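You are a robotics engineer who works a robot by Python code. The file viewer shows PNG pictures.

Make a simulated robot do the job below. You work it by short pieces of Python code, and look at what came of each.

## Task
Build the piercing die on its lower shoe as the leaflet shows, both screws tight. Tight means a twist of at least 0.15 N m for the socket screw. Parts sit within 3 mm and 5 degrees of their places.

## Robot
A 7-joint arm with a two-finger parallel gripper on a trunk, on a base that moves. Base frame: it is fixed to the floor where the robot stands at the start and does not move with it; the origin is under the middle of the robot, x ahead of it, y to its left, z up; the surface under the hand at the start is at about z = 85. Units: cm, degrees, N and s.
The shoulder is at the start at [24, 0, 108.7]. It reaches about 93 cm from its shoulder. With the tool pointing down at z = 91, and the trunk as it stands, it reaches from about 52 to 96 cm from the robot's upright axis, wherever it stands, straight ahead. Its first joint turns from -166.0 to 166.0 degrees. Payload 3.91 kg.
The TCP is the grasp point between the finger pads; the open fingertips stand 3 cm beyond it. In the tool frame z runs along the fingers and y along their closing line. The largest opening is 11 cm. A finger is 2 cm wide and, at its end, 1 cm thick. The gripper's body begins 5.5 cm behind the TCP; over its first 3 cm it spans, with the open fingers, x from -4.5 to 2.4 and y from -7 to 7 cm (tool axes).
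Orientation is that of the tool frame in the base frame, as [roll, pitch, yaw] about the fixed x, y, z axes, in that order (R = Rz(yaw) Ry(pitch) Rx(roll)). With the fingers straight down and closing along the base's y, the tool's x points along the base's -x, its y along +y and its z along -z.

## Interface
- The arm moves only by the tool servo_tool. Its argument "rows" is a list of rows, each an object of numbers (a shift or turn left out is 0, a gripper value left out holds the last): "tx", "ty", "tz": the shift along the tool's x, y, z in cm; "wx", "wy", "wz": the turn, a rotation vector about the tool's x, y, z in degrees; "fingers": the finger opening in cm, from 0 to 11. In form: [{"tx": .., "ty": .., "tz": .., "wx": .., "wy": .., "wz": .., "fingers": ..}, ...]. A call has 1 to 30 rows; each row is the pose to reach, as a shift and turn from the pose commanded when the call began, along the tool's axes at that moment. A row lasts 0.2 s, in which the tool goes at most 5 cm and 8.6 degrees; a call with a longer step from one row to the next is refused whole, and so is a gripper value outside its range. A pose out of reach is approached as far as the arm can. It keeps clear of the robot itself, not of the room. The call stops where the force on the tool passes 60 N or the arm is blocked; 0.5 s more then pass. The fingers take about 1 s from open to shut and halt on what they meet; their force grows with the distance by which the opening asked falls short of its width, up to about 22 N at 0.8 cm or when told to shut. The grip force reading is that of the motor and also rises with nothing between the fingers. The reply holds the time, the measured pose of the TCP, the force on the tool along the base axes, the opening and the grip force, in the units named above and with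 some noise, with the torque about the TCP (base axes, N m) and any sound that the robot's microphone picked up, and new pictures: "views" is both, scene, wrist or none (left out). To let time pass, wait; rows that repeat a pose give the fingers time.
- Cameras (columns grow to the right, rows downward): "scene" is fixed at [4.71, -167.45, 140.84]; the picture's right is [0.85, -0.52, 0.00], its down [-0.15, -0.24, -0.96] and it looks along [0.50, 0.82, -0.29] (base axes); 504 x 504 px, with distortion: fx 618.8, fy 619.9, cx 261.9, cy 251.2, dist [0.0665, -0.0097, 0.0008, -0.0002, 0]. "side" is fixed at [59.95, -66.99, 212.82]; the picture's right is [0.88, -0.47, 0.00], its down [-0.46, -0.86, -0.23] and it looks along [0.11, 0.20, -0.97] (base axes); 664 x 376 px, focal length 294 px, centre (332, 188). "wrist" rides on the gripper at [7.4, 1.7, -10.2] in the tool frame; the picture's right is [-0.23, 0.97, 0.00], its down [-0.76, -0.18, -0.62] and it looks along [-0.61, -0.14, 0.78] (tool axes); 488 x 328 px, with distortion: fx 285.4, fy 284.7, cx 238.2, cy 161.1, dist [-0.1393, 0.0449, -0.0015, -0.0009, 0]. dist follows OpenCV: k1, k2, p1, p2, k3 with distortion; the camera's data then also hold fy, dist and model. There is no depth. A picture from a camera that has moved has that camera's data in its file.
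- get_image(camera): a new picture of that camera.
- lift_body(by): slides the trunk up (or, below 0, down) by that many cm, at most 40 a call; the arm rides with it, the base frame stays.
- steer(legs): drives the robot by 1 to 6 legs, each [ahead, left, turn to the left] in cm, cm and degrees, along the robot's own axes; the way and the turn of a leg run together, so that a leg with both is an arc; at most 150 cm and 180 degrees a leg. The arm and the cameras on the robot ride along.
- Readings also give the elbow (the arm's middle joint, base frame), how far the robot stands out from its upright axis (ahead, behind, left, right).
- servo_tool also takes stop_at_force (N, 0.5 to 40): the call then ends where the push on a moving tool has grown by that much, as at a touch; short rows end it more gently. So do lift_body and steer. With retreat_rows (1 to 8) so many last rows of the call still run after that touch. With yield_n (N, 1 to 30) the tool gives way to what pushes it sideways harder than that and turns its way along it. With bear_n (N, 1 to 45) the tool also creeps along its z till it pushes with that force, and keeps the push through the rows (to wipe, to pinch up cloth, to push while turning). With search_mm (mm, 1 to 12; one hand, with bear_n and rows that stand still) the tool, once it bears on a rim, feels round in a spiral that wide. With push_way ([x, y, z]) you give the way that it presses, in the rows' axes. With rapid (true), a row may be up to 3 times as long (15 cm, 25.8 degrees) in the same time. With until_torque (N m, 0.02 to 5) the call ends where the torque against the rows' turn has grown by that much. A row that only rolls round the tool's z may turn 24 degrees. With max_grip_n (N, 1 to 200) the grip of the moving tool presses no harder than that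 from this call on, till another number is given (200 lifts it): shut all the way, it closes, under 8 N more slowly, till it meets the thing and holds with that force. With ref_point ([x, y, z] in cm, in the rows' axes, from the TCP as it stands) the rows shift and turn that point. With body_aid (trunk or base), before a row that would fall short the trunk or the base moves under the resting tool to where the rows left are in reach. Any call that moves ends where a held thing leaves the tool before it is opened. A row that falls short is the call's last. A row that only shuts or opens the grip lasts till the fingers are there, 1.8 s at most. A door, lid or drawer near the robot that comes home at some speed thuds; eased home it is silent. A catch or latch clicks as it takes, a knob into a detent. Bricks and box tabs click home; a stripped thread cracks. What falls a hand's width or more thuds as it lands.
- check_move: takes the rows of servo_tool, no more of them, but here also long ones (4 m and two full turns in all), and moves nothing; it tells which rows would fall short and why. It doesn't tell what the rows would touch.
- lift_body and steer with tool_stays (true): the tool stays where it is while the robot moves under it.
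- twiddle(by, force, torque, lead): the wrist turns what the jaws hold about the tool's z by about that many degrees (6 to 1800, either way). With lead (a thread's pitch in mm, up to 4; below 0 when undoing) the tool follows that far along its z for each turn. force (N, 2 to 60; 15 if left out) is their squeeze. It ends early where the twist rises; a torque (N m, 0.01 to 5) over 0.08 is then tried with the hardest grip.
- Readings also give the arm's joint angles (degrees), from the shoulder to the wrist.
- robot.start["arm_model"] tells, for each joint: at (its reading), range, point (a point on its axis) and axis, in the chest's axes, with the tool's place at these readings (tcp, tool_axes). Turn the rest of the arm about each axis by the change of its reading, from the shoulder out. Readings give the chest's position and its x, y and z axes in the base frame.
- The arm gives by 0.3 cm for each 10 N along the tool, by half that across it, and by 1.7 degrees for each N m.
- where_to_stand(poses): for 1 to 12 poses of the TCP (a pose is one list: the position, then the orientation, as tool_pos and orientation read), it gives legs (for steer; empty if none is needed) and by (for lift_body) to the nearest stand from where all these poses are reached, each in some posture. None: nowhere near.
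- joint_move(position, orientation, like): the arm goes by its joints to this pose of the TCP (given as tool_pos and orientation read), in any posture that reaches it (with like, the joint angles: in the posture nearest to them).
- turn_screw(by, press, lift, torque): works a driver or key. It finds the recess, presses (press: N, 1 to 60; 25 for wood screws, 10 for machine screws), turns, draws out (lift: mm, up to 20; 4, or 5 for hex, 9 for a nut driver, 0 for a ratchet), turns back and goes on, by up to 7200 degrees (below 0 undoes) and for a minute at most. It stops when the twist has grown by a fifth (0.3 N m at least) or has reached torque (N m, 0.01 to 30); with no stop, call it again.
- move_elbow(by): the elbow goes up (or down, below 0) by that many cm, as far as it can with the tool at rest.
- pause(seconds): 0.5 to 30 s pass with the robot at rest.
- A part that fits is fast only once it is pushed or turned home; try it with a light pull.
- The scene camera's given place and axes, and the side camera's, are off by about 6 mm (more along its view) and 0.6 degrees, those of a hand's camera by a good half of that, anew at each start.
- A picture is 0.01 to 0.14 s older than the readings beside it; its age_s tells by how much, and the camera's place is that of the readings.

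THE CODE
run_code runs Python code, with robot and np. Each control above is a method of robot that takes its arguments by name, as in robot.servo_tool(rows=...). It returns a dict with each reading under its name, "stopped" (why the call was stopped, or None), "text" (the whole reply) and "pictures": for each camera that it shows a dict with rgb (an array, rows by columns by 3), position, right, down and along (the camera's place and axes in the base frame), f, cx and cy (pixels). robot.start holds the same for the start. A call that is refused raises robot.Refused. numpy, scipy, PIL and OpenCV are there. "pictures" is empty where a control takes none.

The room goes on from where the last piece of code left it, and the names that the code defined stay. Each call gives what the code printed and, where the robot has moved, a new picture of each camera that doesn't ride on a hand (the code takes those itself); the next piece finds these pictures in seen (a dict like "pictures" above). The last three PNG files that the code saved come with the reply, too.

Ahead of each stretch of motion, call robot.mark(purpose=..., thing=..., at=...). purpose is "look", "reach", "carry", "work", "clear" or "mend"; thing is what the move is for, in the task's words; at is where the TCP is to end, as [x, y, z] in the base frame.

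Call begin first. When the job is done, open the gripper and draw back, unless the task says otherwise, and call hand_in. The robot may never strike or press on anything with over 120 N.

Request:
begin()

```text
The code runs in /workdir/runs/start0.
time: 0.0
tool_pos: [54.22, -12.19, 124.4]
orientation: [180.0, 0.0, -179.9]
force: [-0.9, -1.0, 0.0]
ft_torque: [0.01, -0.02, 0.02]
width: 11.0
gripper_force: 0.1
joint angles: [-42.9, 117.7, 48.9, 106.6, 47.5, 115.2, 95.9]
elbow: [48.33, 18.91, 127.56]
trunk travel left (down, up): [-60.2, 8.1]
robot x, y, heading: [-0.01, -0.03, 0.0]
stands out: [58.7, 34.0, 34.0, 34.0]
chest position: [13.92, 0.02, 108.78]
chest axes: [[1.0, 0.0, 0.0], [0.0, 1.0, 0.0], [0.0, 0.0, 1.0]]
at 0 s; pictures: scene, side
```

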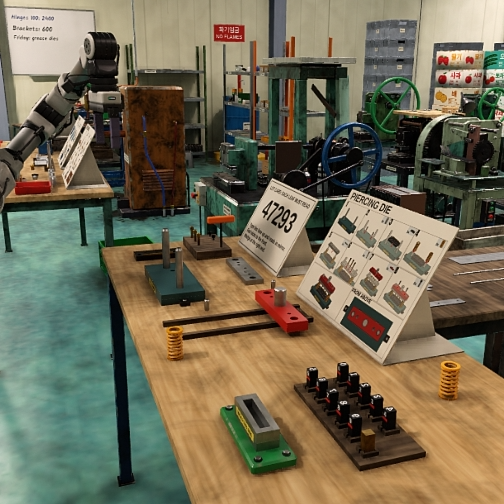

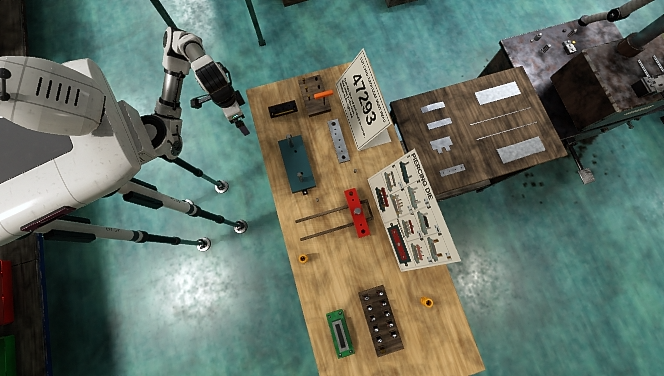

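```python
import cv2, json
from PIL import Image
print(robot.start.keys())
print({k:v for k,v in robot.start.items() if k not in('pictures',)})
def save(a,name,box=None,s=1):
    im=Image.fromarray(np.asarray(a).astype(np.uint8))
    if box: im=im.crop(box)
    im=im.resize((int(im.width*s),int(im.height*s)),Image.LANCZOS); im.save(name)
sc=robot.get_image(camera='scene'); print(sc.keys()); 
P=sc['pictures']['scene']; print({k:v for k,v in P.items() if k!='rgb'})
w=robot.get_image(camera='wrist')['pictures']['wrist']
print({k:v for k,v in w.items() if k!='rgb'})
save(P['rgb'],'a.png',(290,180,470,370),6)
save(P['rgb'],'b.png',(120,200,330,370),6)
save(w['rgb'],'c.png',None,2)
```

```text
dict_keys(['stopped', 'text', 'time', 'tool_pos', 'orientation', 'force', 'ft_torque', 'width', 'gripper_force', 'joint angles', 'elbow', 'trunk travel left (down, up)', 'robot x, y, heading', 'stands out', 'chest position', 'chest axes', 'pictures', 'arm_model'])
{'stopped': None, 'text': 'time: 0.0\ntool_pos: [54.22, -12.19, 124.4]\norientation: [180.0, 0.0, -179.9]\nforce: [-0.9, -1.0, 0.0]\nft_torque: [0.01, -0.02, 0.02]\nwidth: 11.0\ngripper_force: 0.1\njoint angles: [-42.9, 117.7, 48.9, 106.6, 47.5, 115.2, 95.9]\nelbow: [48.33, 18.91, 127.56]\ntrunk travel left (down, up): [-60.2, 8.1]\nrobot x, y, heading: [-0.01, -0.03, 0.0]\nstands out: [58.7, 34.0, 34.0, 34.0]\nchest position: [13.92, 0.02, 108.78]\nchest axes: [[1.0, 0.0, 0.0], [0.0, 1.0, 0.0], [0.0, 0.0, 1.0]]', 'time': 0.0, 'tool_pos': [54.22, -12.19, 124.4], 'orientation': [180.0, 0.0, -179.9], 'force': [-0.9, -1.0, 0.0], 'ft_torque': [0.01, -0.02, 0.02], 'width': 11.0, 'gripper_force': 0.1, 'joint angles': [-42.9, 117.7, 48.9, 106.6, 47.5, 115.2, 95.9], 'elbow': [48.33, 18.91, 127.56], 'trunk travel left (down, up)': [-60.2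, 8.1], 'robot x, y, heading': [-0.01, -0.03, 0.0], 'stands out': [58.7, 34.0, 34.0, 34.0], 'chest position': [13.92, 0.02, 108.78], 'chest axes': [[1.0, 0.0, 0.0], [0.0, 1.0, 0.0], [0.0, 0.0, 1.0]], 'arm_model': {'at': [-42.88, 117.67, 48.92, 106.56, 47.54, 115.16, 95.89], 'range': [[-164.0, 164.0], [-66.0, 124.0], [-147.0, 147.0], [2.0, 147.0], [-164.0, 164.0], [-115.0, 115.0], [-172.0, 172.0]], 'point': [[10.0, 0.0, 10.0], [10.0, 0.0, 0.0], [17.01, 6.51, 5.01], [34.38, 19.02, 18.77], [37.93, 9.92, 25.83], [40.2, -12.12, 36.24], [40.2, -12.12, 29.24]], 'axis': [[0.0, 0.0, -1.0], [0.6805, -0.7327, 0.0], [0.649, 0.6027, 0.4643], [0.7037, -0.2434, -0.6676], [0.0924, -0.9002, 0.4256], [0.9948, 0.1021, 0.0], [0.0001, -0.0004, -1.0]], 'slides': [False, False, False, False, False, False, False], 'tcp': [40.2, -12.12, 15.74], 'tool_axes': [[-1.0, 0.0005, -0.0001], [0.0005, 1.0, -0.0004], [0.0001, -0.0004, -1.0]]}}
dict_keys(['stopped', 'text', 'taken', 'pictures'])
{'position': array([   4.71, -167.45,  140.84]), 'right': array([ 0.8512, -0.5248,  0.    ]), 'down': array([-0.1509, -0.2447, -0.9578]), 'along': array([ 0.5027,  0.8153, -0.2875]), 'f': 618.8, 'cx': 261.9, 'cy': 251.2, 'fy': 619.9, 'dist': array([ 0.0665, -0.0097,  0.0008, -0.0002,  0.    ]), 'model': 'radial', 'age_s': 0.101}
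{'position': array([ 46.8 , -10.53, 134.56]), 'right': array([ 2.258e-01,  9.741e-01, -2.000e-04]), 'down': array([ 0.762 , -0.1765,  0.623 ]), 'along': array([ 0.6069, -0.1408, -0.7822]), 'f': 285.4, 'cx': 238.2, 'cy': 161.1, 'fy': 284.7, 'dist': array([-0.1393,  0.0449, -0.0015, -0.0009,  0.    ]), 'model': 'radial', 'age_s': 0.094}
at 0 s; pictures: a.png, b.png, c.png
```

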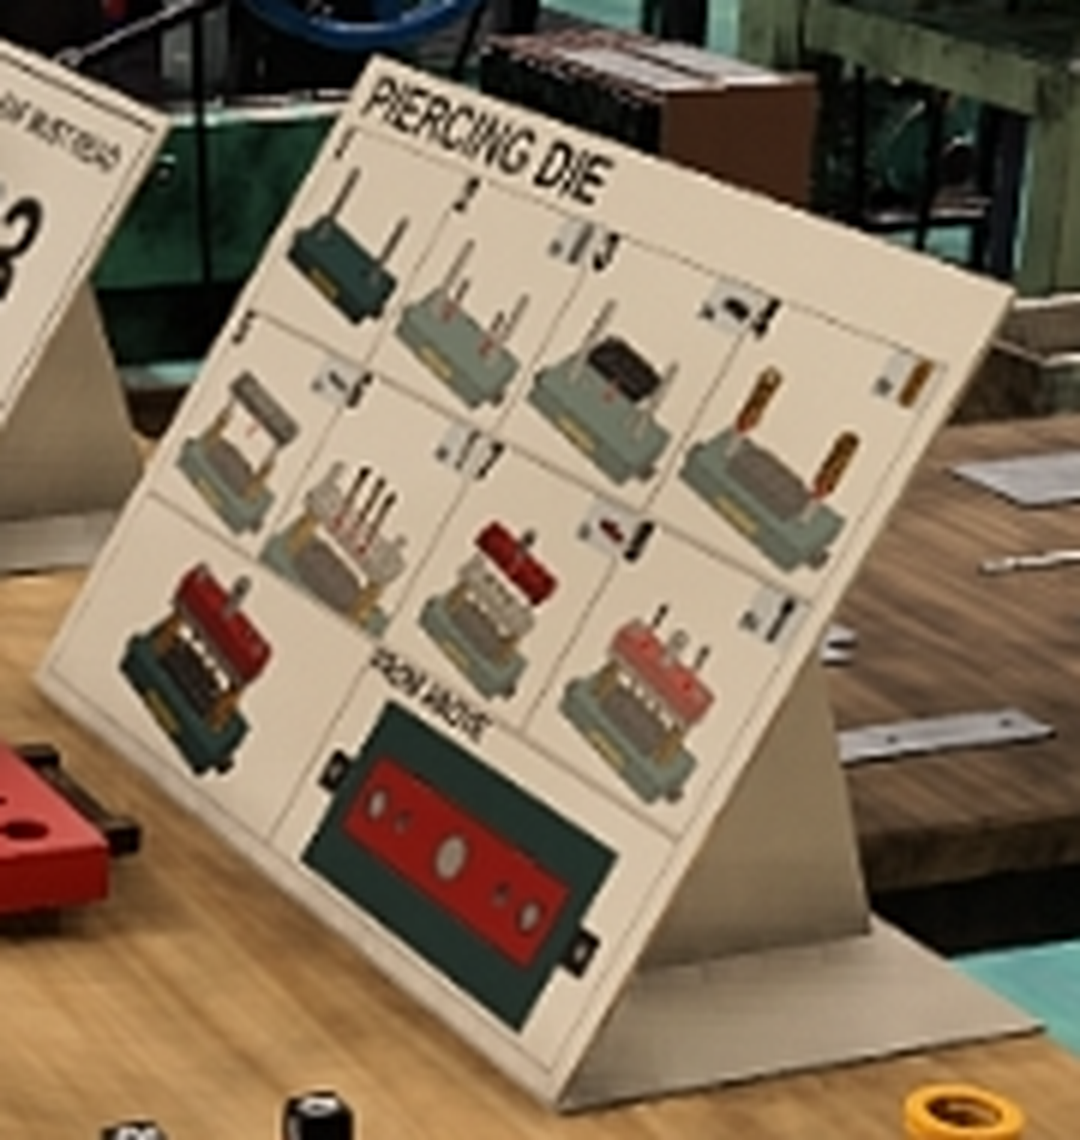

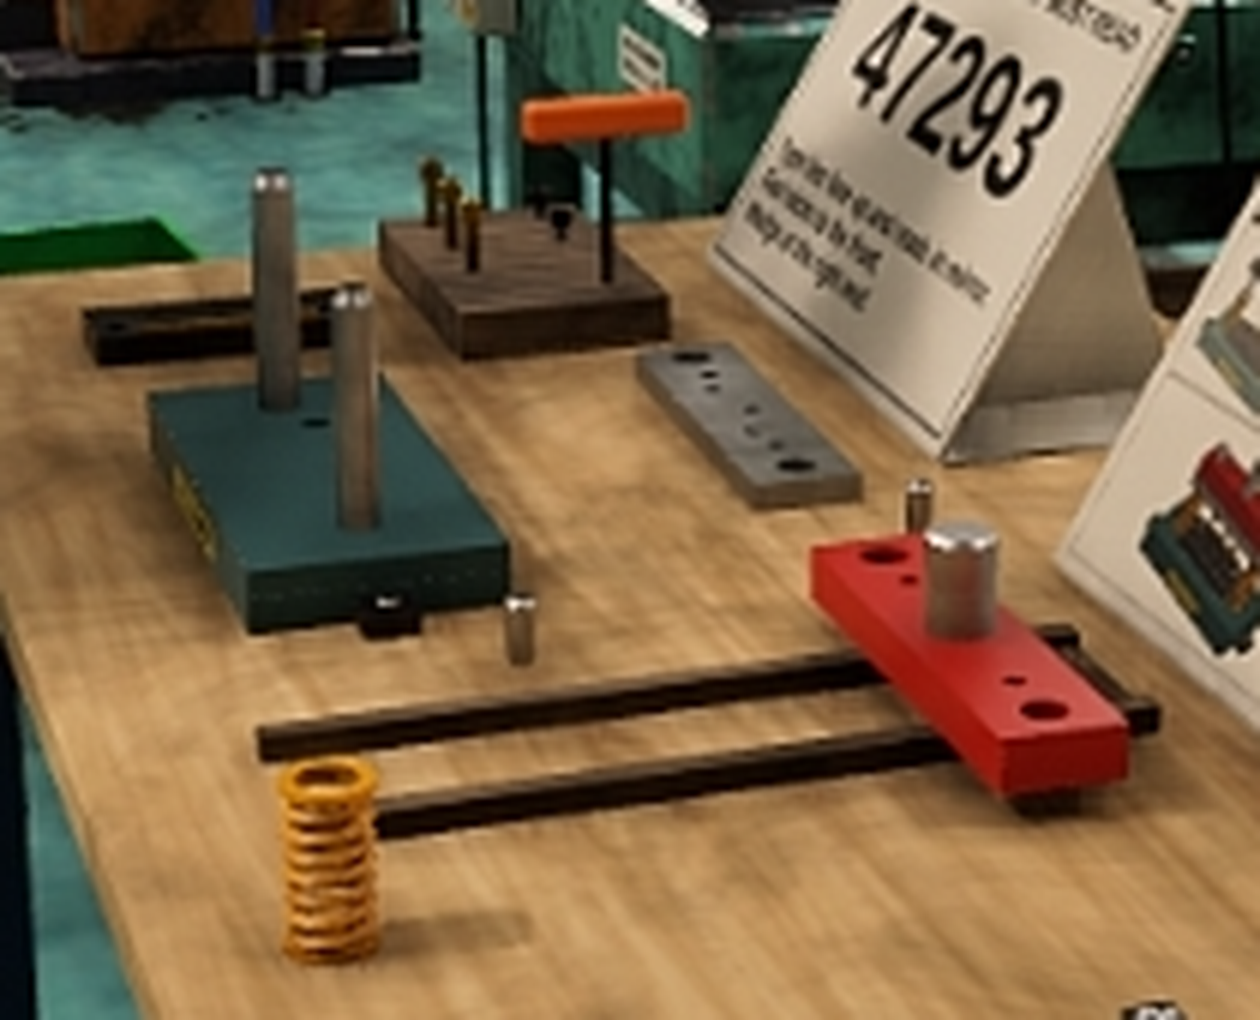

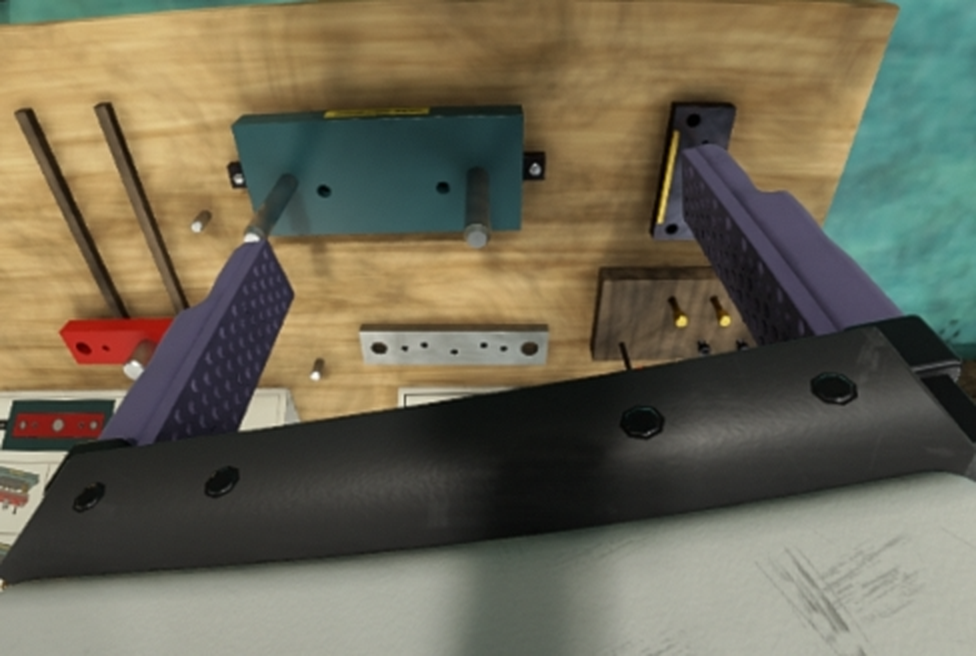

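```python
def grab(cam,n=1):
    ps=[robot.get_image(camera=cam)['pictures'][cam] for _ in range(n)]
    p=dict(ps[-1]); p['rgb']=np.mean([q['rgb'].astype(float) for q in ps],0)
    for k in ('position','right','down','along'): p[k]=np.mean([np.array(q[k],float) for q in ps],0)
    return p
def KD(p):
    K=np.array([[p['f'],0,p['cx']],[0,p.get('fy',p['f']),p['cy']],[0,0,1.]]); D=np.array(p.get('dist',np.zeros(5)),float)
    return K,D
def RC(p):
    R=np.array([p['right'],p['down'],p['along']],float); u,s,vt=np.linalg.svd(R); return u@vt
def proj(p,X):
    X=np.atleast_2d(np.array(X,float)); K,D=KD(p); Xc=(X-np.array(p['position']))@RC(p).T
    return cv2.projectPoints(Xc,np.zeros(3),np.zeros(3),K,D)[0].reshape(-1,2)
def ray(p,uv):
    K,D=KD(p); n=cv2.undistortPointsIter(np.array(uv,float).reshape(-1,1,2),K,D,None,None,(3,50,1e-9)).reshape(-1,2)
    d=np.c_[n,np.ones(len(n))]@RC(p); return d/np.linalg.norm(d,axis=1)[:,None]
def onz(p,uv,z):
    d=ray(p,uv); o=np.array(p['position']); return o+d*((z-o[2])/d[:,2])[:,None]
def tri(obs):
    A=np.zeros((3,3));b=np.zeros(3)
    for p,uv in obs:
        d=ray(p,uv)[0]; M=np.eye(3)-np.outer(d,d); A+=M;b+=M@np.array(p['position'])
    X=np.linalg.solve(A,b); return X,[np.round(proj(p,X)[0]-uv,1) for p,uv in obs]
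np.set_printoptions(precision=2,suppress=True,linewidth=150)
S0=grab('scene',12); D0=grab('side',12); W0=grab('wrist',12)
print(robot.get_image(camera='wrist')['text'])
src=np.float32([[290+375/6,180+55/6],[290+1008/6,180+290/6],[290+555/6,180+1108/6],[290+35/6,180+682/6]])-0.5
H=cv2.getPerspectiveTransform(src,np.float32([[0,0],[1500,0],[1500,1100],[0,1100]]))
save(np.clip(cv2.warpPerspective(S0['rgb'],H,(1500,1100),flags=cv2.INTER_CUBIC),0,255),'a.png')
save(D0['rgb'],'b.png',(240,60,460,280),5)
save(W0['rgb'],'c.png',(80,30,400,210),4.5)
```

```text
taken
at 0 s; pictures: a.png, b.png, c.png
```

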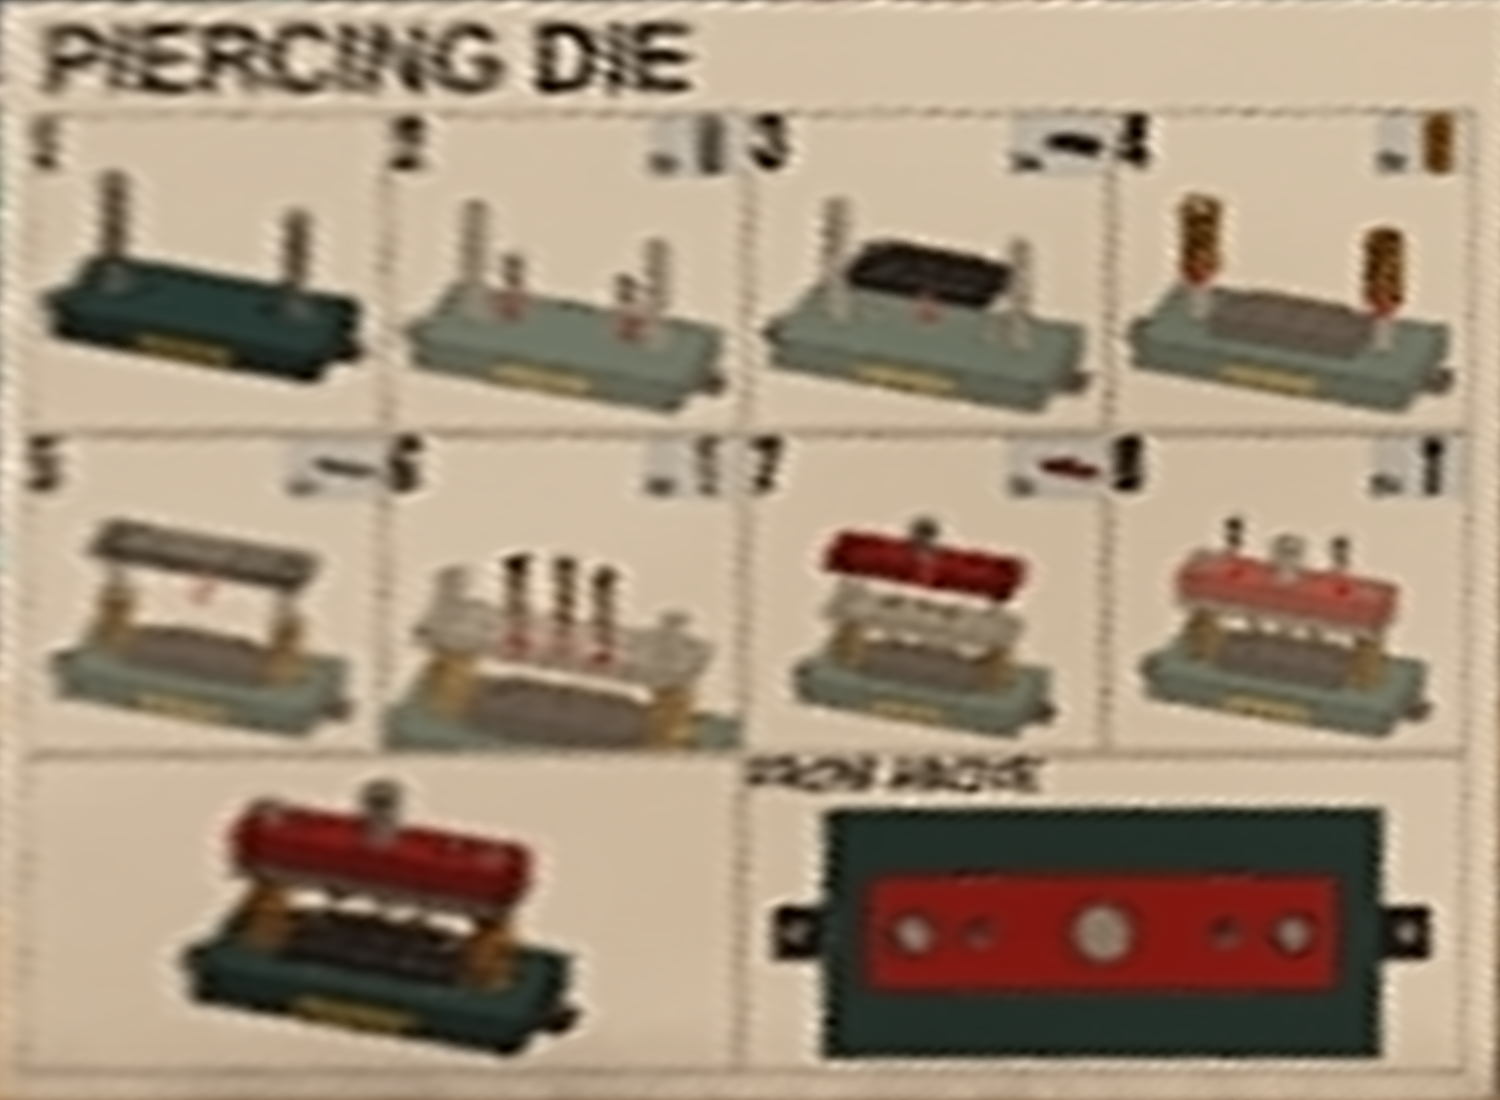

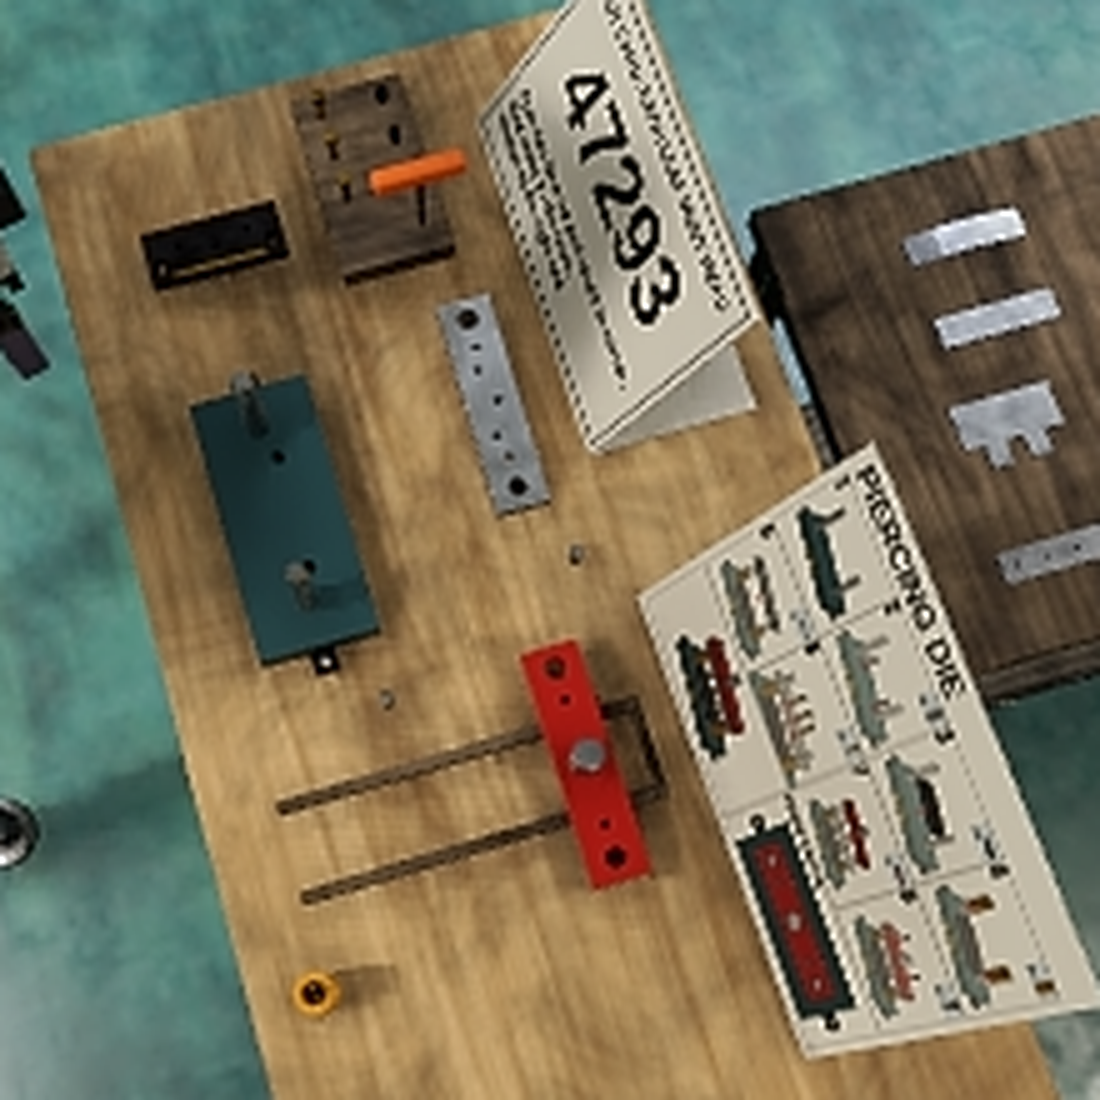

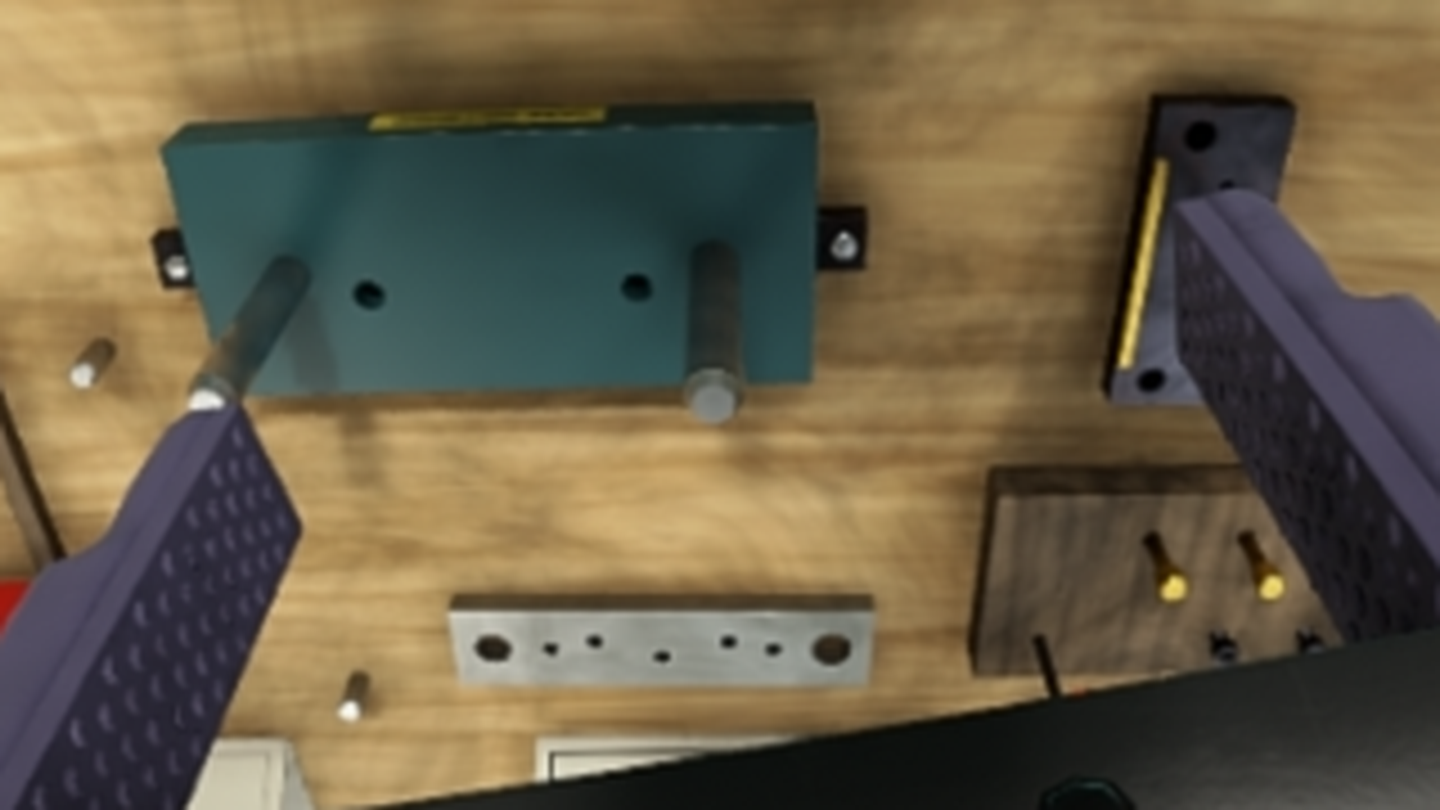

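```python
sp=lambda x,y:np.array([120+x/6-.5,200+y/6-.5])
dp=lambda x,y:np.array([240+x/5-.5,60+y/5-.5])
wp=lambda x,y:np.array([80+x/4.5-.5,30+y/4.5-.5])
pts={
'holeL':dict(s=sp(316,422),d=dp(278,457),w=wp(636,287)),
'holeR':dict(d=dp(308,566),w=wp(369,295)),
'postL':dict(s=sp(271,175),d=dp(244,383),w=wp(713,402)),
'postR':dict(s=sp(351,291),d=dp(297,572),w=wp(205,401)),
'shoeFL':dict(s=sp(149,394),d=dp(190,408),w=wp(817,123)),
'shoeFR':dict(s=sp(247,571),d=dp(259,660),w=wp(163,149)),
'shoeBL':dict(s=sp(384,375),d=dp(303,375),w=wp(811,381)),
'shoeBR':dict(s=sp(510,542),d=dp(379,626)),
'dowel1':dict(s=sp(519,599),w=wp(83,375)),
'dowel2':dict(s=sp(919,483),w=wp(349,711)),
'plL':dict(s=sp(691,357),d=dp(467,318),w=wp(831,649)),
'plR':dict(s=sp(795,465),d=dp(517,486),w=wp(492,648)),
'usL':dict(s=sp(883,555),d=dp(555,667)),
'usR':dict(s=sp(1044,710),d=dp(615,856),w=np.array([83/2-.5,348/2-.5])),
'spr1':dict(s=sp(327,775),d=dp(315,992)),
'punch1':dict(s=sp(472,205),d=dp(345,184),w=wp(1172,587)),
'punch2':dict(s=sp(451,183),d=dp(332,141),w=wp(1270,586)),
}
cams=dict(s=S0,d=D0,w=W0)
for k,v in pts.items():
    X,e=tri([(cams[c],uv) for c,uv in v.items()]); print(k,X,e)
def ortho(p,z,x0,x1,y0,y1,s):
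    # picture: up = +x, right = -y
    xs=np.arange(x1,x0,-1/s); ys=np.arange(y1,y0,-1/s); Y,X=np.meshgrid(ys,xs)
    Xw=np.c_[X.ravel(),Y.ravel(),np.full(X.size,z)]
    Xc=(Xw-p['position'])@RC(p).T; K,D=KD(p); a=Xc[:,0]/Xc[:,2]; b=Xc[:,1]/Xc[:,2]; r2=a*a+b*b; k=1+D[0]*r2+D[1]*r2*r2
    u=K[0,0]*(a*k+2*D[2]*a*b+D[3]*(r2+2*a*a))+K[0,2]; v=K[1,1]*(b*k+D[2]*(r2+2*b*b)+2*D[3]*a*b)+K[1,2]
    u[Xc[:,2]<0]=-10
    im=cv2.remap(p['rgb'].astype(np.float32),u.reshape(X.shape).astype(np.float32),v.reshape(X.shape).astype(np.float32),cv2.INTER_CUBIC)
    return np.clip(im,0,255).astype(np.uint8)
def orthog(p,z,x0,x1,y0,y1,s,g=5,gam=1):
    im=ortho(p,z,x0,x1,y0,y1,s); im=(255*(im/255.)**gam).astype(np.uint8); o=im.copy()
    for x in np.arange(np.ceil(x0/g)*g,x1,g):
        r=int(round((x1-x)*s)); cv2.line(o,(0,r),(im.shape[1],r),(255,255,255),1); cv2.putText(im,'%g'%x,(2,r-2),0,.5,(0,255,255),1); cv2.putText(o,'%g'%x,(2,r-2),0,.5,(0,255,255),1)
    for y in np.arange(np.ceil(y0/g)*g,y1,g):
        c=int(round((y1-y)*s)); cv2.line(o,(c,0),(c,im.shape[0]),(255,255,255),1); cv2.putText(im,'%g'%y,(c+2,14),0,.5,(0,255,255),1); cv2.putText(o,'%g'%y,(c+2,14),0,.5,(0,255,255),1)
    return cv2.addWeighted(im,.7,o,.3,0)
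save(orthog(D0,85,55,125,-105,25,11),'a.png')
save(orthog(W0,87,60,105,-55,20,18),'b.png')
```

```text
holeL [ 67.55 -18.44  87.63] [array([-1.2, -0.1]), array([0.7, 0.2]), array([0.5, 0.4])]
holeR [ 65.06 -28.76  88.19] [array([-0.,  0.]), array([0., 0.])]
postL [ 67.29 -15.33  98.43] [array([-1. ,  0.2]), array([ 0.4, -0. ]), array([-0. ,  0.7])]
postR [ 63.73 -31.88  97.73] [array([-1.,  0.]), array([0.3, 0.3]), array([0.7, 0.9])]
shoeFL [ 62.7  -10.33  87.53] [array([-1.4, -0. ]), array([0.7, 0. ]), array([0. , 0.5])]
shoeFR [ 57.66 -34.35  87.59] [array([-1. , -0.3]), array([0.6, 0.2]), array([ 0.5, -0. ])]
shoeBL [ 73.4  -12.46  87.3 ] [array([-2. , -0.3]), array([1.3, 0.3]), array([0.5, 0. ])]
shoeBR [ 68.36 -36.46  87.33] [array([-1.1, -0. ]), array([ 0.6, -0. ])]
dowel1 [ 65.88 -42.69  87.31] [array([-0.3,  0.2]), array([0. , 0.4])]
dowel2 [ 87.02 -39.2   87.23] [array([-0.2,  0.2]), array([-0. ,  0.3])]
plL [ 89.34 -14.15  86.06] [array([-1.2, -0.4]), array([0.9, 0.6]), array([ 1. , -0.1])]
plR [ 85.47 -30.75  86.02] [array([-1.2, -0.4]), array([0.8, 0.6]), array([ 0.9, -0.1])]
usL [ 80.05 -47.05  87.81] [array([-0.9,  0. ]), array([0.5, 0. ])]
usR [ 76.41 -63.9   87.97] [array([-1.1, -0.4]), array([0.4, 0.6]), array([1. , 0.1])]
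spr1 [ 49.35 -61.71  90.79] [array([-0.3, -0. ]), array([ 0.2, -0. ])]
punch1 [84.94  1.27 90.8 ] [array([-1.5, -0.1]), array([ 1. , -0.3]), array([-0.6, -0.3])]
punch2 [85.87  5.7  90.86] [array([-1.5, -0.1]), array([ 1. , -0.2]), array([-0.5, -0.3])]
at 0 s; pictures: a.png, b.png
```

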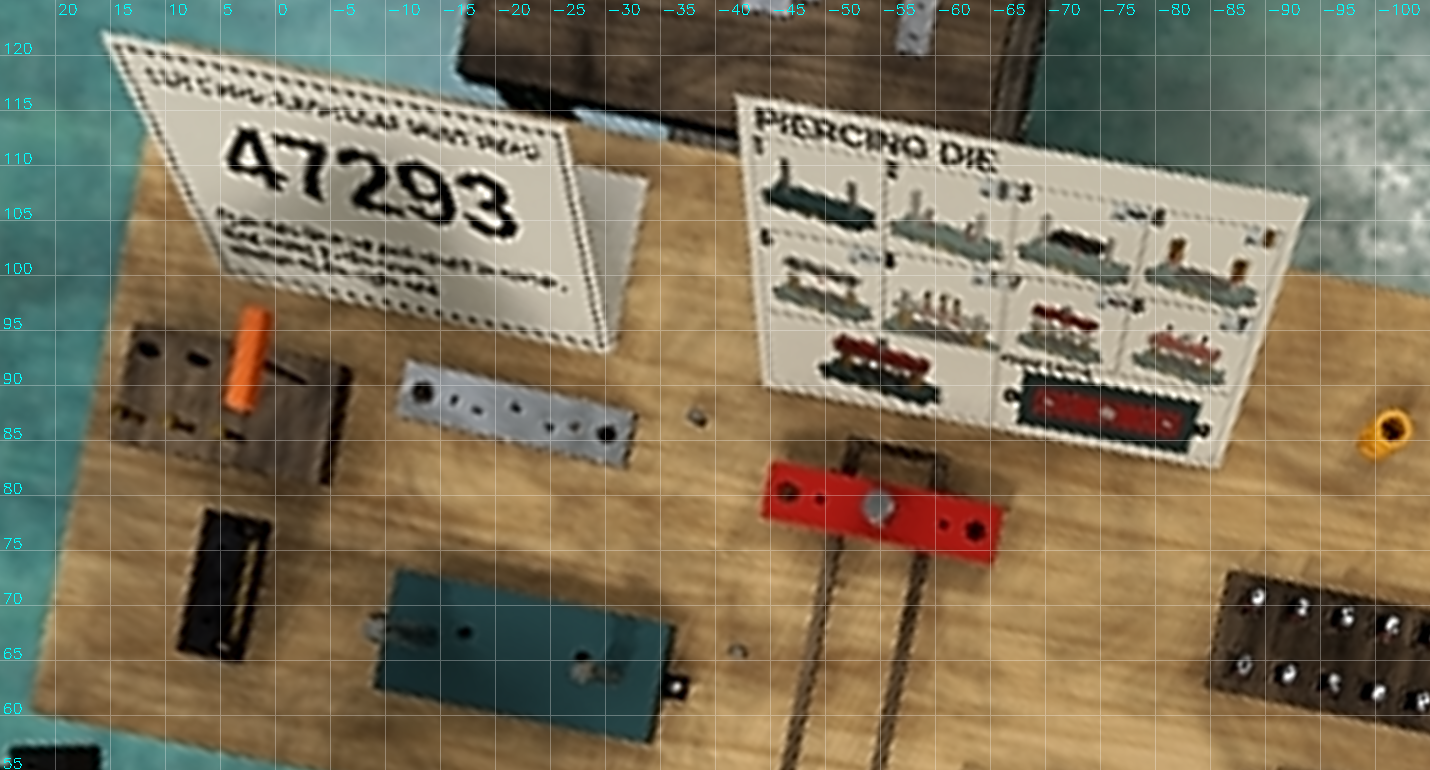

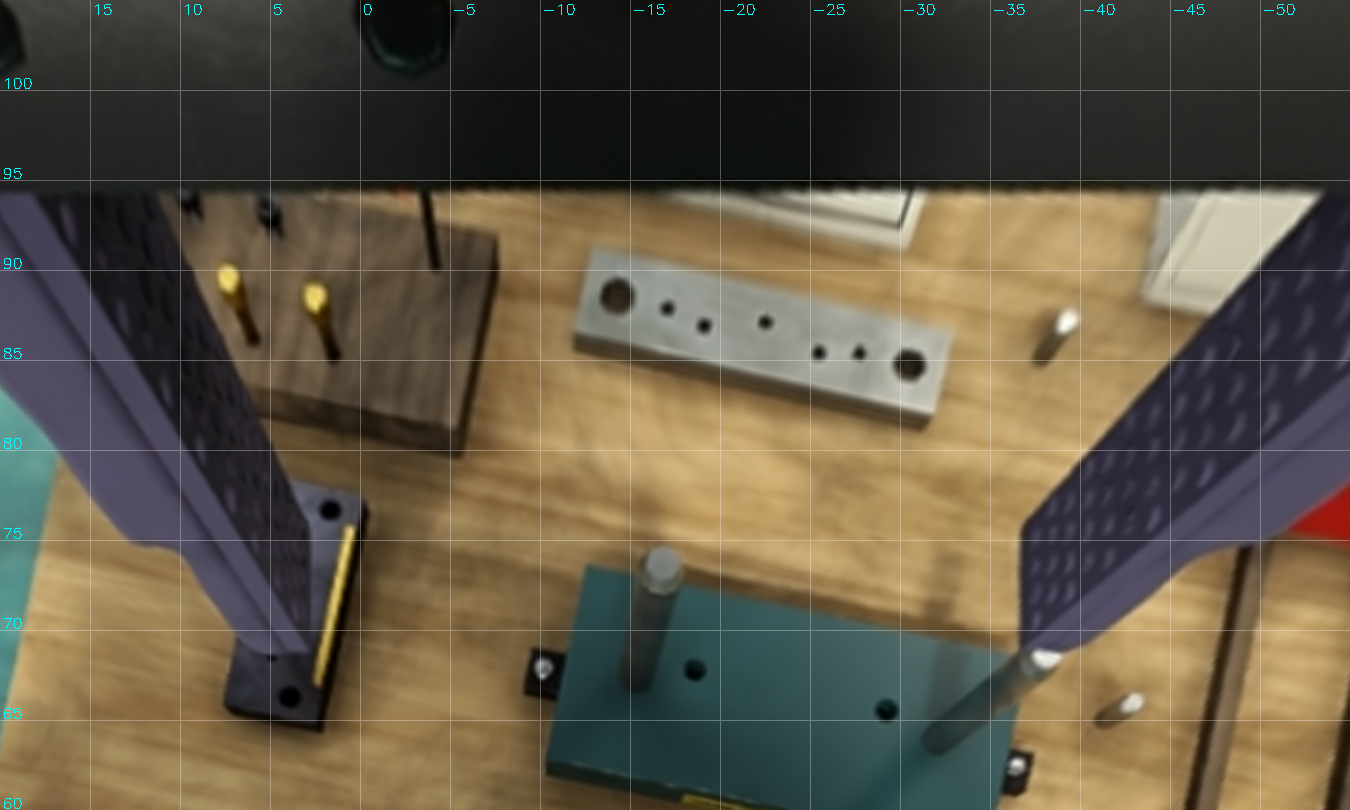

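```python
from scipy.spatial.transform import Rotation as Rot, Slerp
for i in range(4):
    q=robot.get_image(camera='wrist')['pictures']['wrist']; print(q['position'],np.array(q['along'])*100,np.array(q['right'])*100)
R0=Rot.from_euler('xyz',robot.start['orientation'],degrees=True).as_matrix(); t0=np.array(robot.start['tool_pos'])
print(R0.T@(W0['position']-t0), RC(W0)@R0*100)
for x in(1,-1):
  for y in(-5.5,5.5):
    print(x,y,(proj(W0,t0+R0@[x,y,3])[0]+.5-[80,30])*4.5)
save(S0['rgb'],'a.png',(0,10,180,210),6)
save(255*(D0['rgb']/255)**.7,'b.png',(100,10,300,270),4.5)
save(255*(S0['rgb']/255)**.6,'c.png',(230,270,330,350),12)
```

```text
[ 46.8  -10.53 134.56] [ 60.69 -14.08 -78.22] [22.58 97.41 -0.02]
[ 46.8  -10.53 134.56] [ 60.69 -14.08 -78.22] [22.58 97.41 -0.02]
[ 46.8  -10.53 134.56] [ 60.69 -14.08 -78.22] [22.58 97.41 -0.02]
[ 46.8  -10.53 134.56] [ 60.69 -14.08 -78.22] [22.58 97.41 -0.02]
[  7.42   1.67 -10.16] [[-22.75  97.38   0.02]
 [-76.17 -17.78 -62.3 ]
 [-60.67 -14.19  78.22]]
1 -5.5 [256.27 423.64]
1 5.5 [1187.92  228.01]
-1 -5.5 [322.52 552.56]
-1 5.5 [1190.72  383.89]
at 0 s; pictures: a.png, b.png, c.png
```

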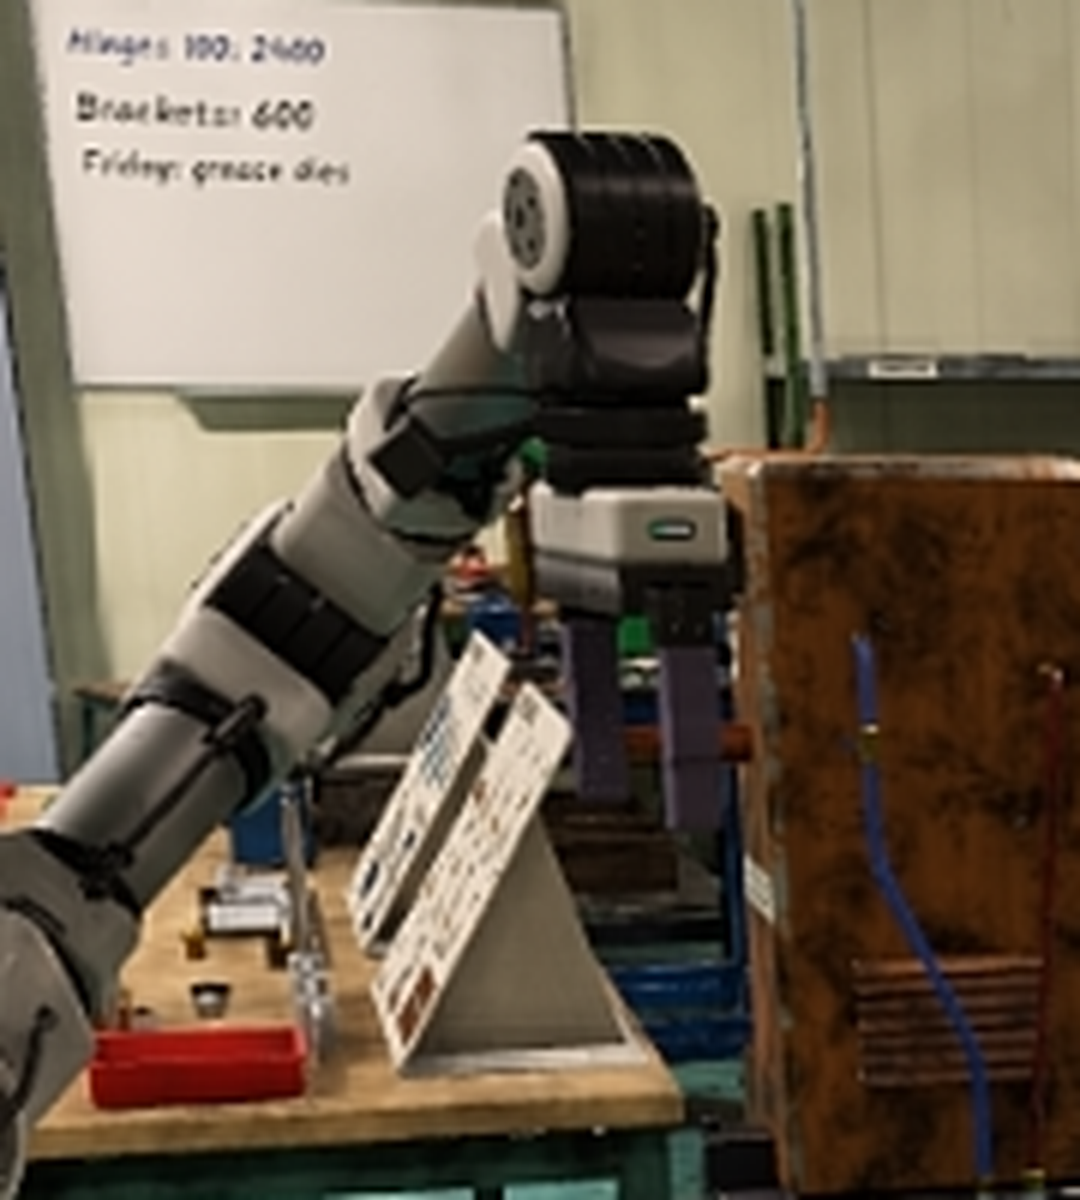

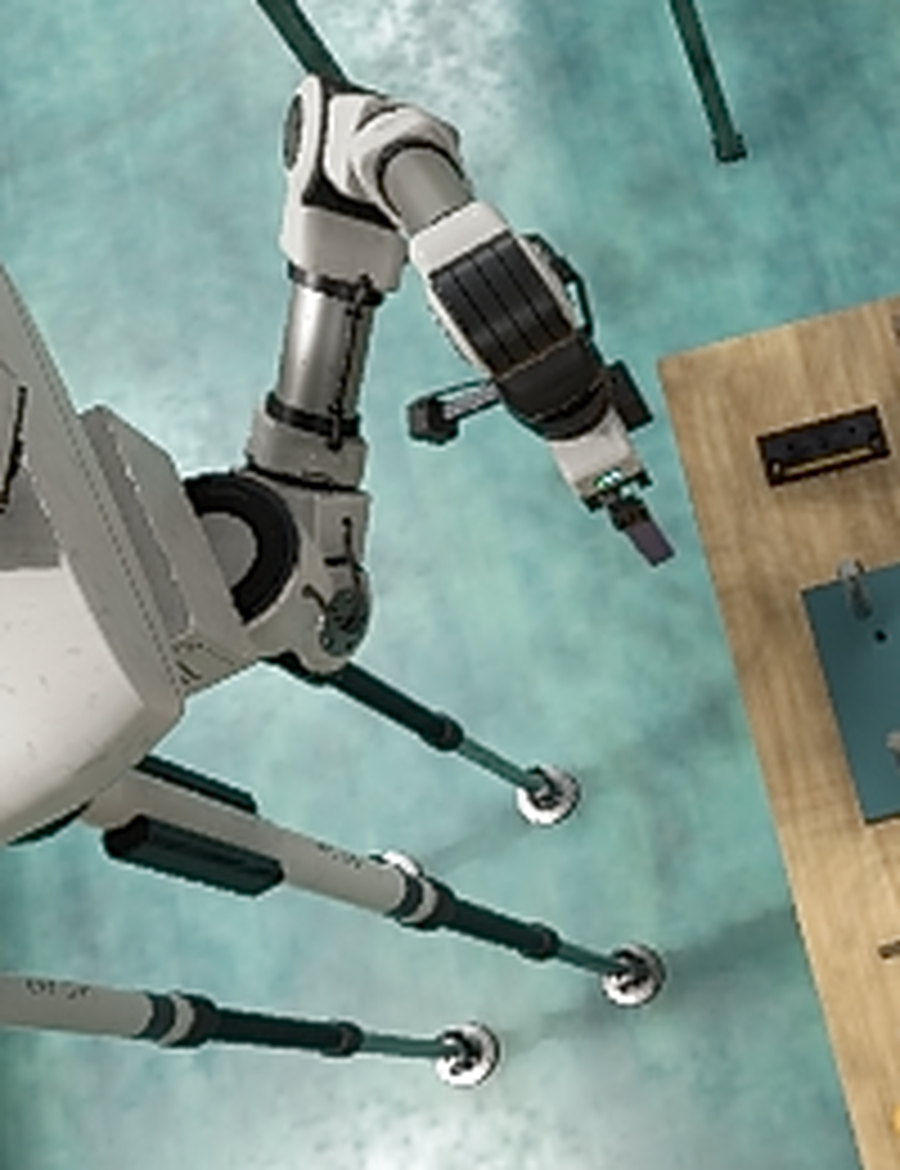

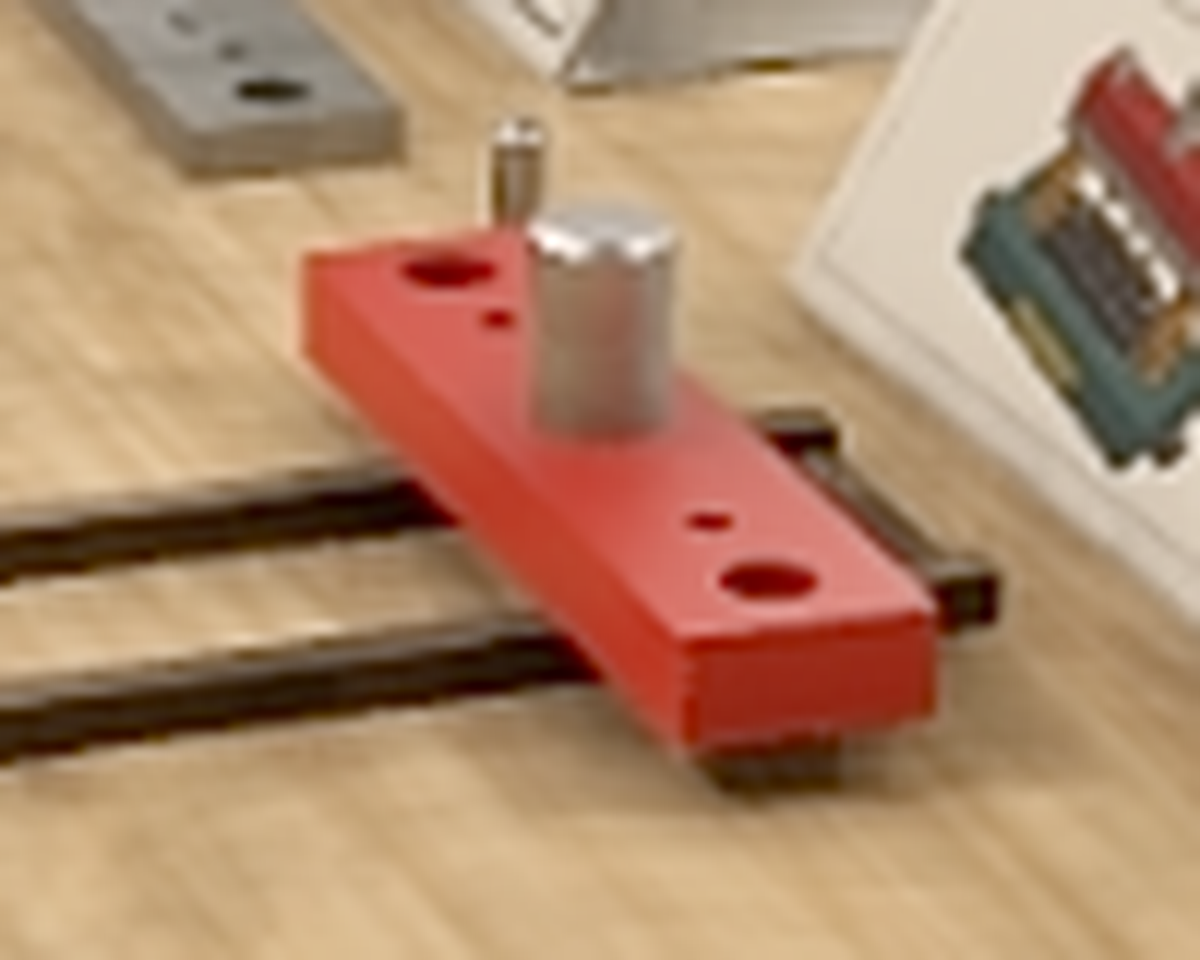

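```python
CAM_T=R0.T@(W0['position']-t0); CAM_R=RC(W0)@R0   # nominal hand-eye
TA=-12.0
U=np.array([np.cos(np.radians(TA)),np.sin(np.radians(TA)),0]); V=np.array([-U[1],U[0],0]); Z=np.array([0,0,1.])
def RR(psi,tilt=0):
    # psi: way the hand camera looks; tilt>0 leans the hand toward the camera's side
    return Rot.from_euler('z',psi,degrees=True).as_matrix()@np.diag([-1.,1,-1])@Rot.from_euler('y',-tilt,degrees=True).as_matrix()
def eul(R): return Rot.from_matrix(R).as_euler('xyz',degrees=True)
LAST=robot.start
def pose(r=None):
    r=r or LAST
    return np.array(r['tool_pos'],float),Rot.from_euler('xyz',r['orientation'],degrees=True).as_matrix()
def show(r):
    print({k:r.get(k) for k in('time','stopped','tool_pos','orientation','force','ft_torque','width','gripper_force','joint angles')})
    std=('time','tool_pos','orientation','force:','ft_torque','width','gripper_force','joint angles','elbow','trunk','robot x','stands out','chest')
    ex=[l for l in r['text'].split('\n') if not l.startswith(std)]
    if ex: print('  ',ex)
def row(p0,Ra,p,R,f=None):
    d=Ra.T@(p-p0); w=Rot.from_matrix(Ra.T@R).as_rotvec(degrees=True)
    o=dict(zip(('tx','ty','tz','wx','wy','wz'),[round(float(x),4) for x in(*d,*w)]))
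    if f is not None:o['fingers']=float(f)
    return o
def plan(wps,v=4.0,w=8.0,f=None,rad=5,start=None):
    p0,Ra=start or pose()
    Ps=[p0]+[np.array(a[0],float) for a in wps]; Rs=[Ra]+[a[1] for a in wps]
    c=[max(np.linalg.norm(Ps[i+1]-Ps[i])/v,np.degrees(Rot.from_matrix(Rs[i].T@Rs[i+1]).magnitude())/w,1e-3) for i in range(len(wps))]
    T=np.r_[0,np.cumsum(c)]; sl=Slerp(T,Rot.from_matrix(np.array(Rs))); Ps=np.array(Ps)
    lin=lambda t:np.array([np.interp(t,T,Ps[:,k]) for k in range(3)])
    def P(t):
        for i in range(1,len(T)-1):
            a=c[i-1]*min(.45,rad/max(np.linalg.norm(Ps[i]-Ps[i-1]),1e-6)); b=c[i]*min(.45,rad/max(np.linalg.norm(Ps[i+1]-Ps[i]),1e-6))
            if T[i]-a<t<T[i]+b:
                s=(t-T[i]+a)/a/2 if t<T[i] else .5+(t-T[i])/b/2
                return (1-s)**2*lin(T[i]-a)+2*s*(1-s)*Ps[i]+s*s*lin(T[i]+b)
        return lin(t)
    n=1
    while True:
        wt=np.ones(n)
        if n>=2: wt[-1]=.4
        if n>=3: wt[0]=.55
        if n>=5: wt[-2]=.8
        if wt.sum()>=T[-1]: break
        n+=1
    ts=np.minimum(np.cumsum(wt)/wt.sum()*T[-1],T[-1])
    return [row(p0,Ra,P(t),sl(t).as_matrix(),f) for t in ts]
def run(rows,quiet=False,**kw):
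    global LAST
    assert len(rows)<=30,len(rows)
    LAST=robot.servo_tool(rows=rows,**kw)
    if not quiet: show(LAST)
    return LAST
def go(wps,v=4.0,w=8.0,f=None,rad=5,**kw): return run(plan(wps,v,w,f,rad),**kw)
def mark(pu,th,at): robot.mark(purpose=pu,thing=th,at=[round(float(x),2) for x in at])
def tcp_for(tip,R,off=(0,0,3)): return np.array(tip,float)-R@np.array(off,float)
print(RR(78,20))
ps=[(tcp_for([65.9,-42.7,86.4],RR(78,-10)),RR(78,-10)),(tcp_for([65,-29,88.8],RR(78,-10)),RR(78,-10)),
(tcp_for([87,-39.2,86.4],RR(78,22)),RR(78,22)),(tcp_for([67.5,-18.4,88.8],RR(78,22)),RR(78,22)),([71.5,3.5,88.5],RR(-12)),([78.2,-55.5,89.5],RR(78)),([92,9,91],RR(78)),([90,-4,110],RR(78)),([65.5,-23.5,112],RR(78))]
print(robot.where_to_stand(poses=[[*map(float,p),*map(float,eul(R))] for p,R in ps]))
print(tri([(S0,np.array([450.5,365])),(D0,np.array([429.5,302.5]))]))
print(robot.where_to_stand(poses=[[84.5,-98,92,*map(float,eul(RR(78)))],[84.5,-98,104,*map(float,eul(RR(78)))]]))
```

```text
[[-0.2  -0.98  0.07]
 [-0.92  0.21  0.33]
 [-0.34  0.   -0.94]]
{'stopped': None, 'text': 'legs: [[15.0, -15.0, 0.0]]\nby: 0.0', 'legs': [[15.0, -15.0, 0.0]], 'by': 0.0, 'pictures': {}}
(array([  85.27, -100.32,   90.17]), [array([ 0.9, -0.2]), array([-0.4, -0.1])])
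{'stopped': None, 'text': 'legs: [[22.5, -60.0, 0.0]]\nby: 0.0', 'legs': [[22.5, -60.0, 0.0]], 'by': 0.0, 'pictures': {}}
at 0 s; pictures: scene, side
```

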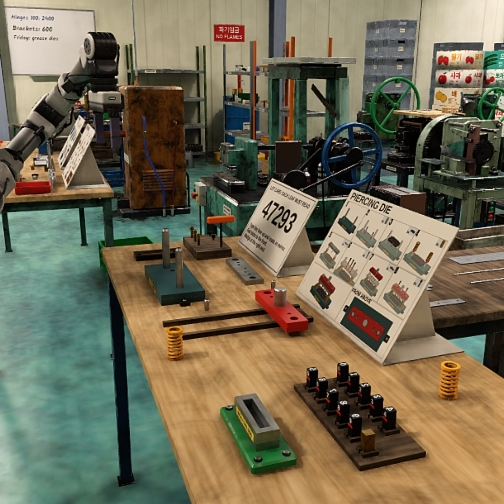

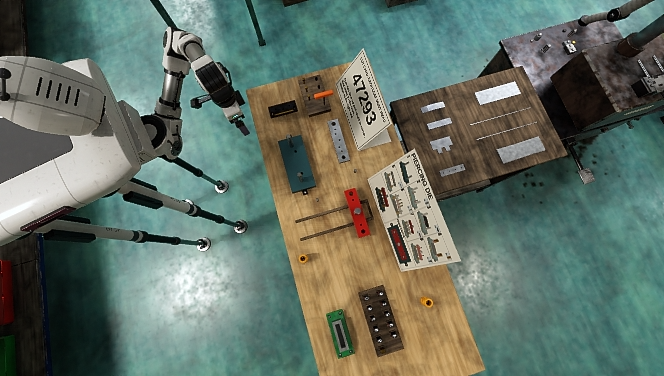

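```python
VIEWS={}
def snap(name,n=6):
    p=grab('wrist',n); Rt=RC(p).T@CAM_R; p['Rt']=Rt; p['tt']=p['position']-Rt@CAM_T; p['w']=LAST['width']; VIEWS[name]=p; return p
W0['Rt']=R0;W0['tt']=t0;W0['w']=11.0;VIEWS['w0']=W0
mark('reach','dowel pin',[62.2,-24.2,124.4])
LAST=robot.steer(legs=[[8,-12,0]]); print(LAST['text'])
p=snap('w1'); print(p['tt'],eul(p['Rt']))
save(p['rgb'],'a.png',(0,0,488,240),3)
```

```text
time: 1.9
tool_pos: [61.95, -24.25, 124.39]
orientation: [180.0, 0.0, -179.9]
force: [-0.2, -0.1, -0.1]
ft_torque: [0.01, -0.01, -0.01]
width: 11.0
gripper_force: 0.1
joint angles: [-42.9, 117.7, 48.9, 106.6, 47.5, 115.2, 95.9]
elbow: [56.41, 6.96, 127.53]
trunk travel left (down, up): [-60.2, 8.1]
robot x, y, heading: [7.95, -12.09, -0.0]
stands out: [58.7, 34.0, 34.0, 34.0]
chest position: [21.88, -12.11, 108.63]
chest axes: [[1.0, -0.0002, -0.0002], [0.0002, 1.0, 0.0003], [0.0002, -0.0003, 1.0]]
[ 62.37 -24.31 124.42] [-179.95    0.09  179.97]
at 2 s; pictures: scene, side, a.png
```

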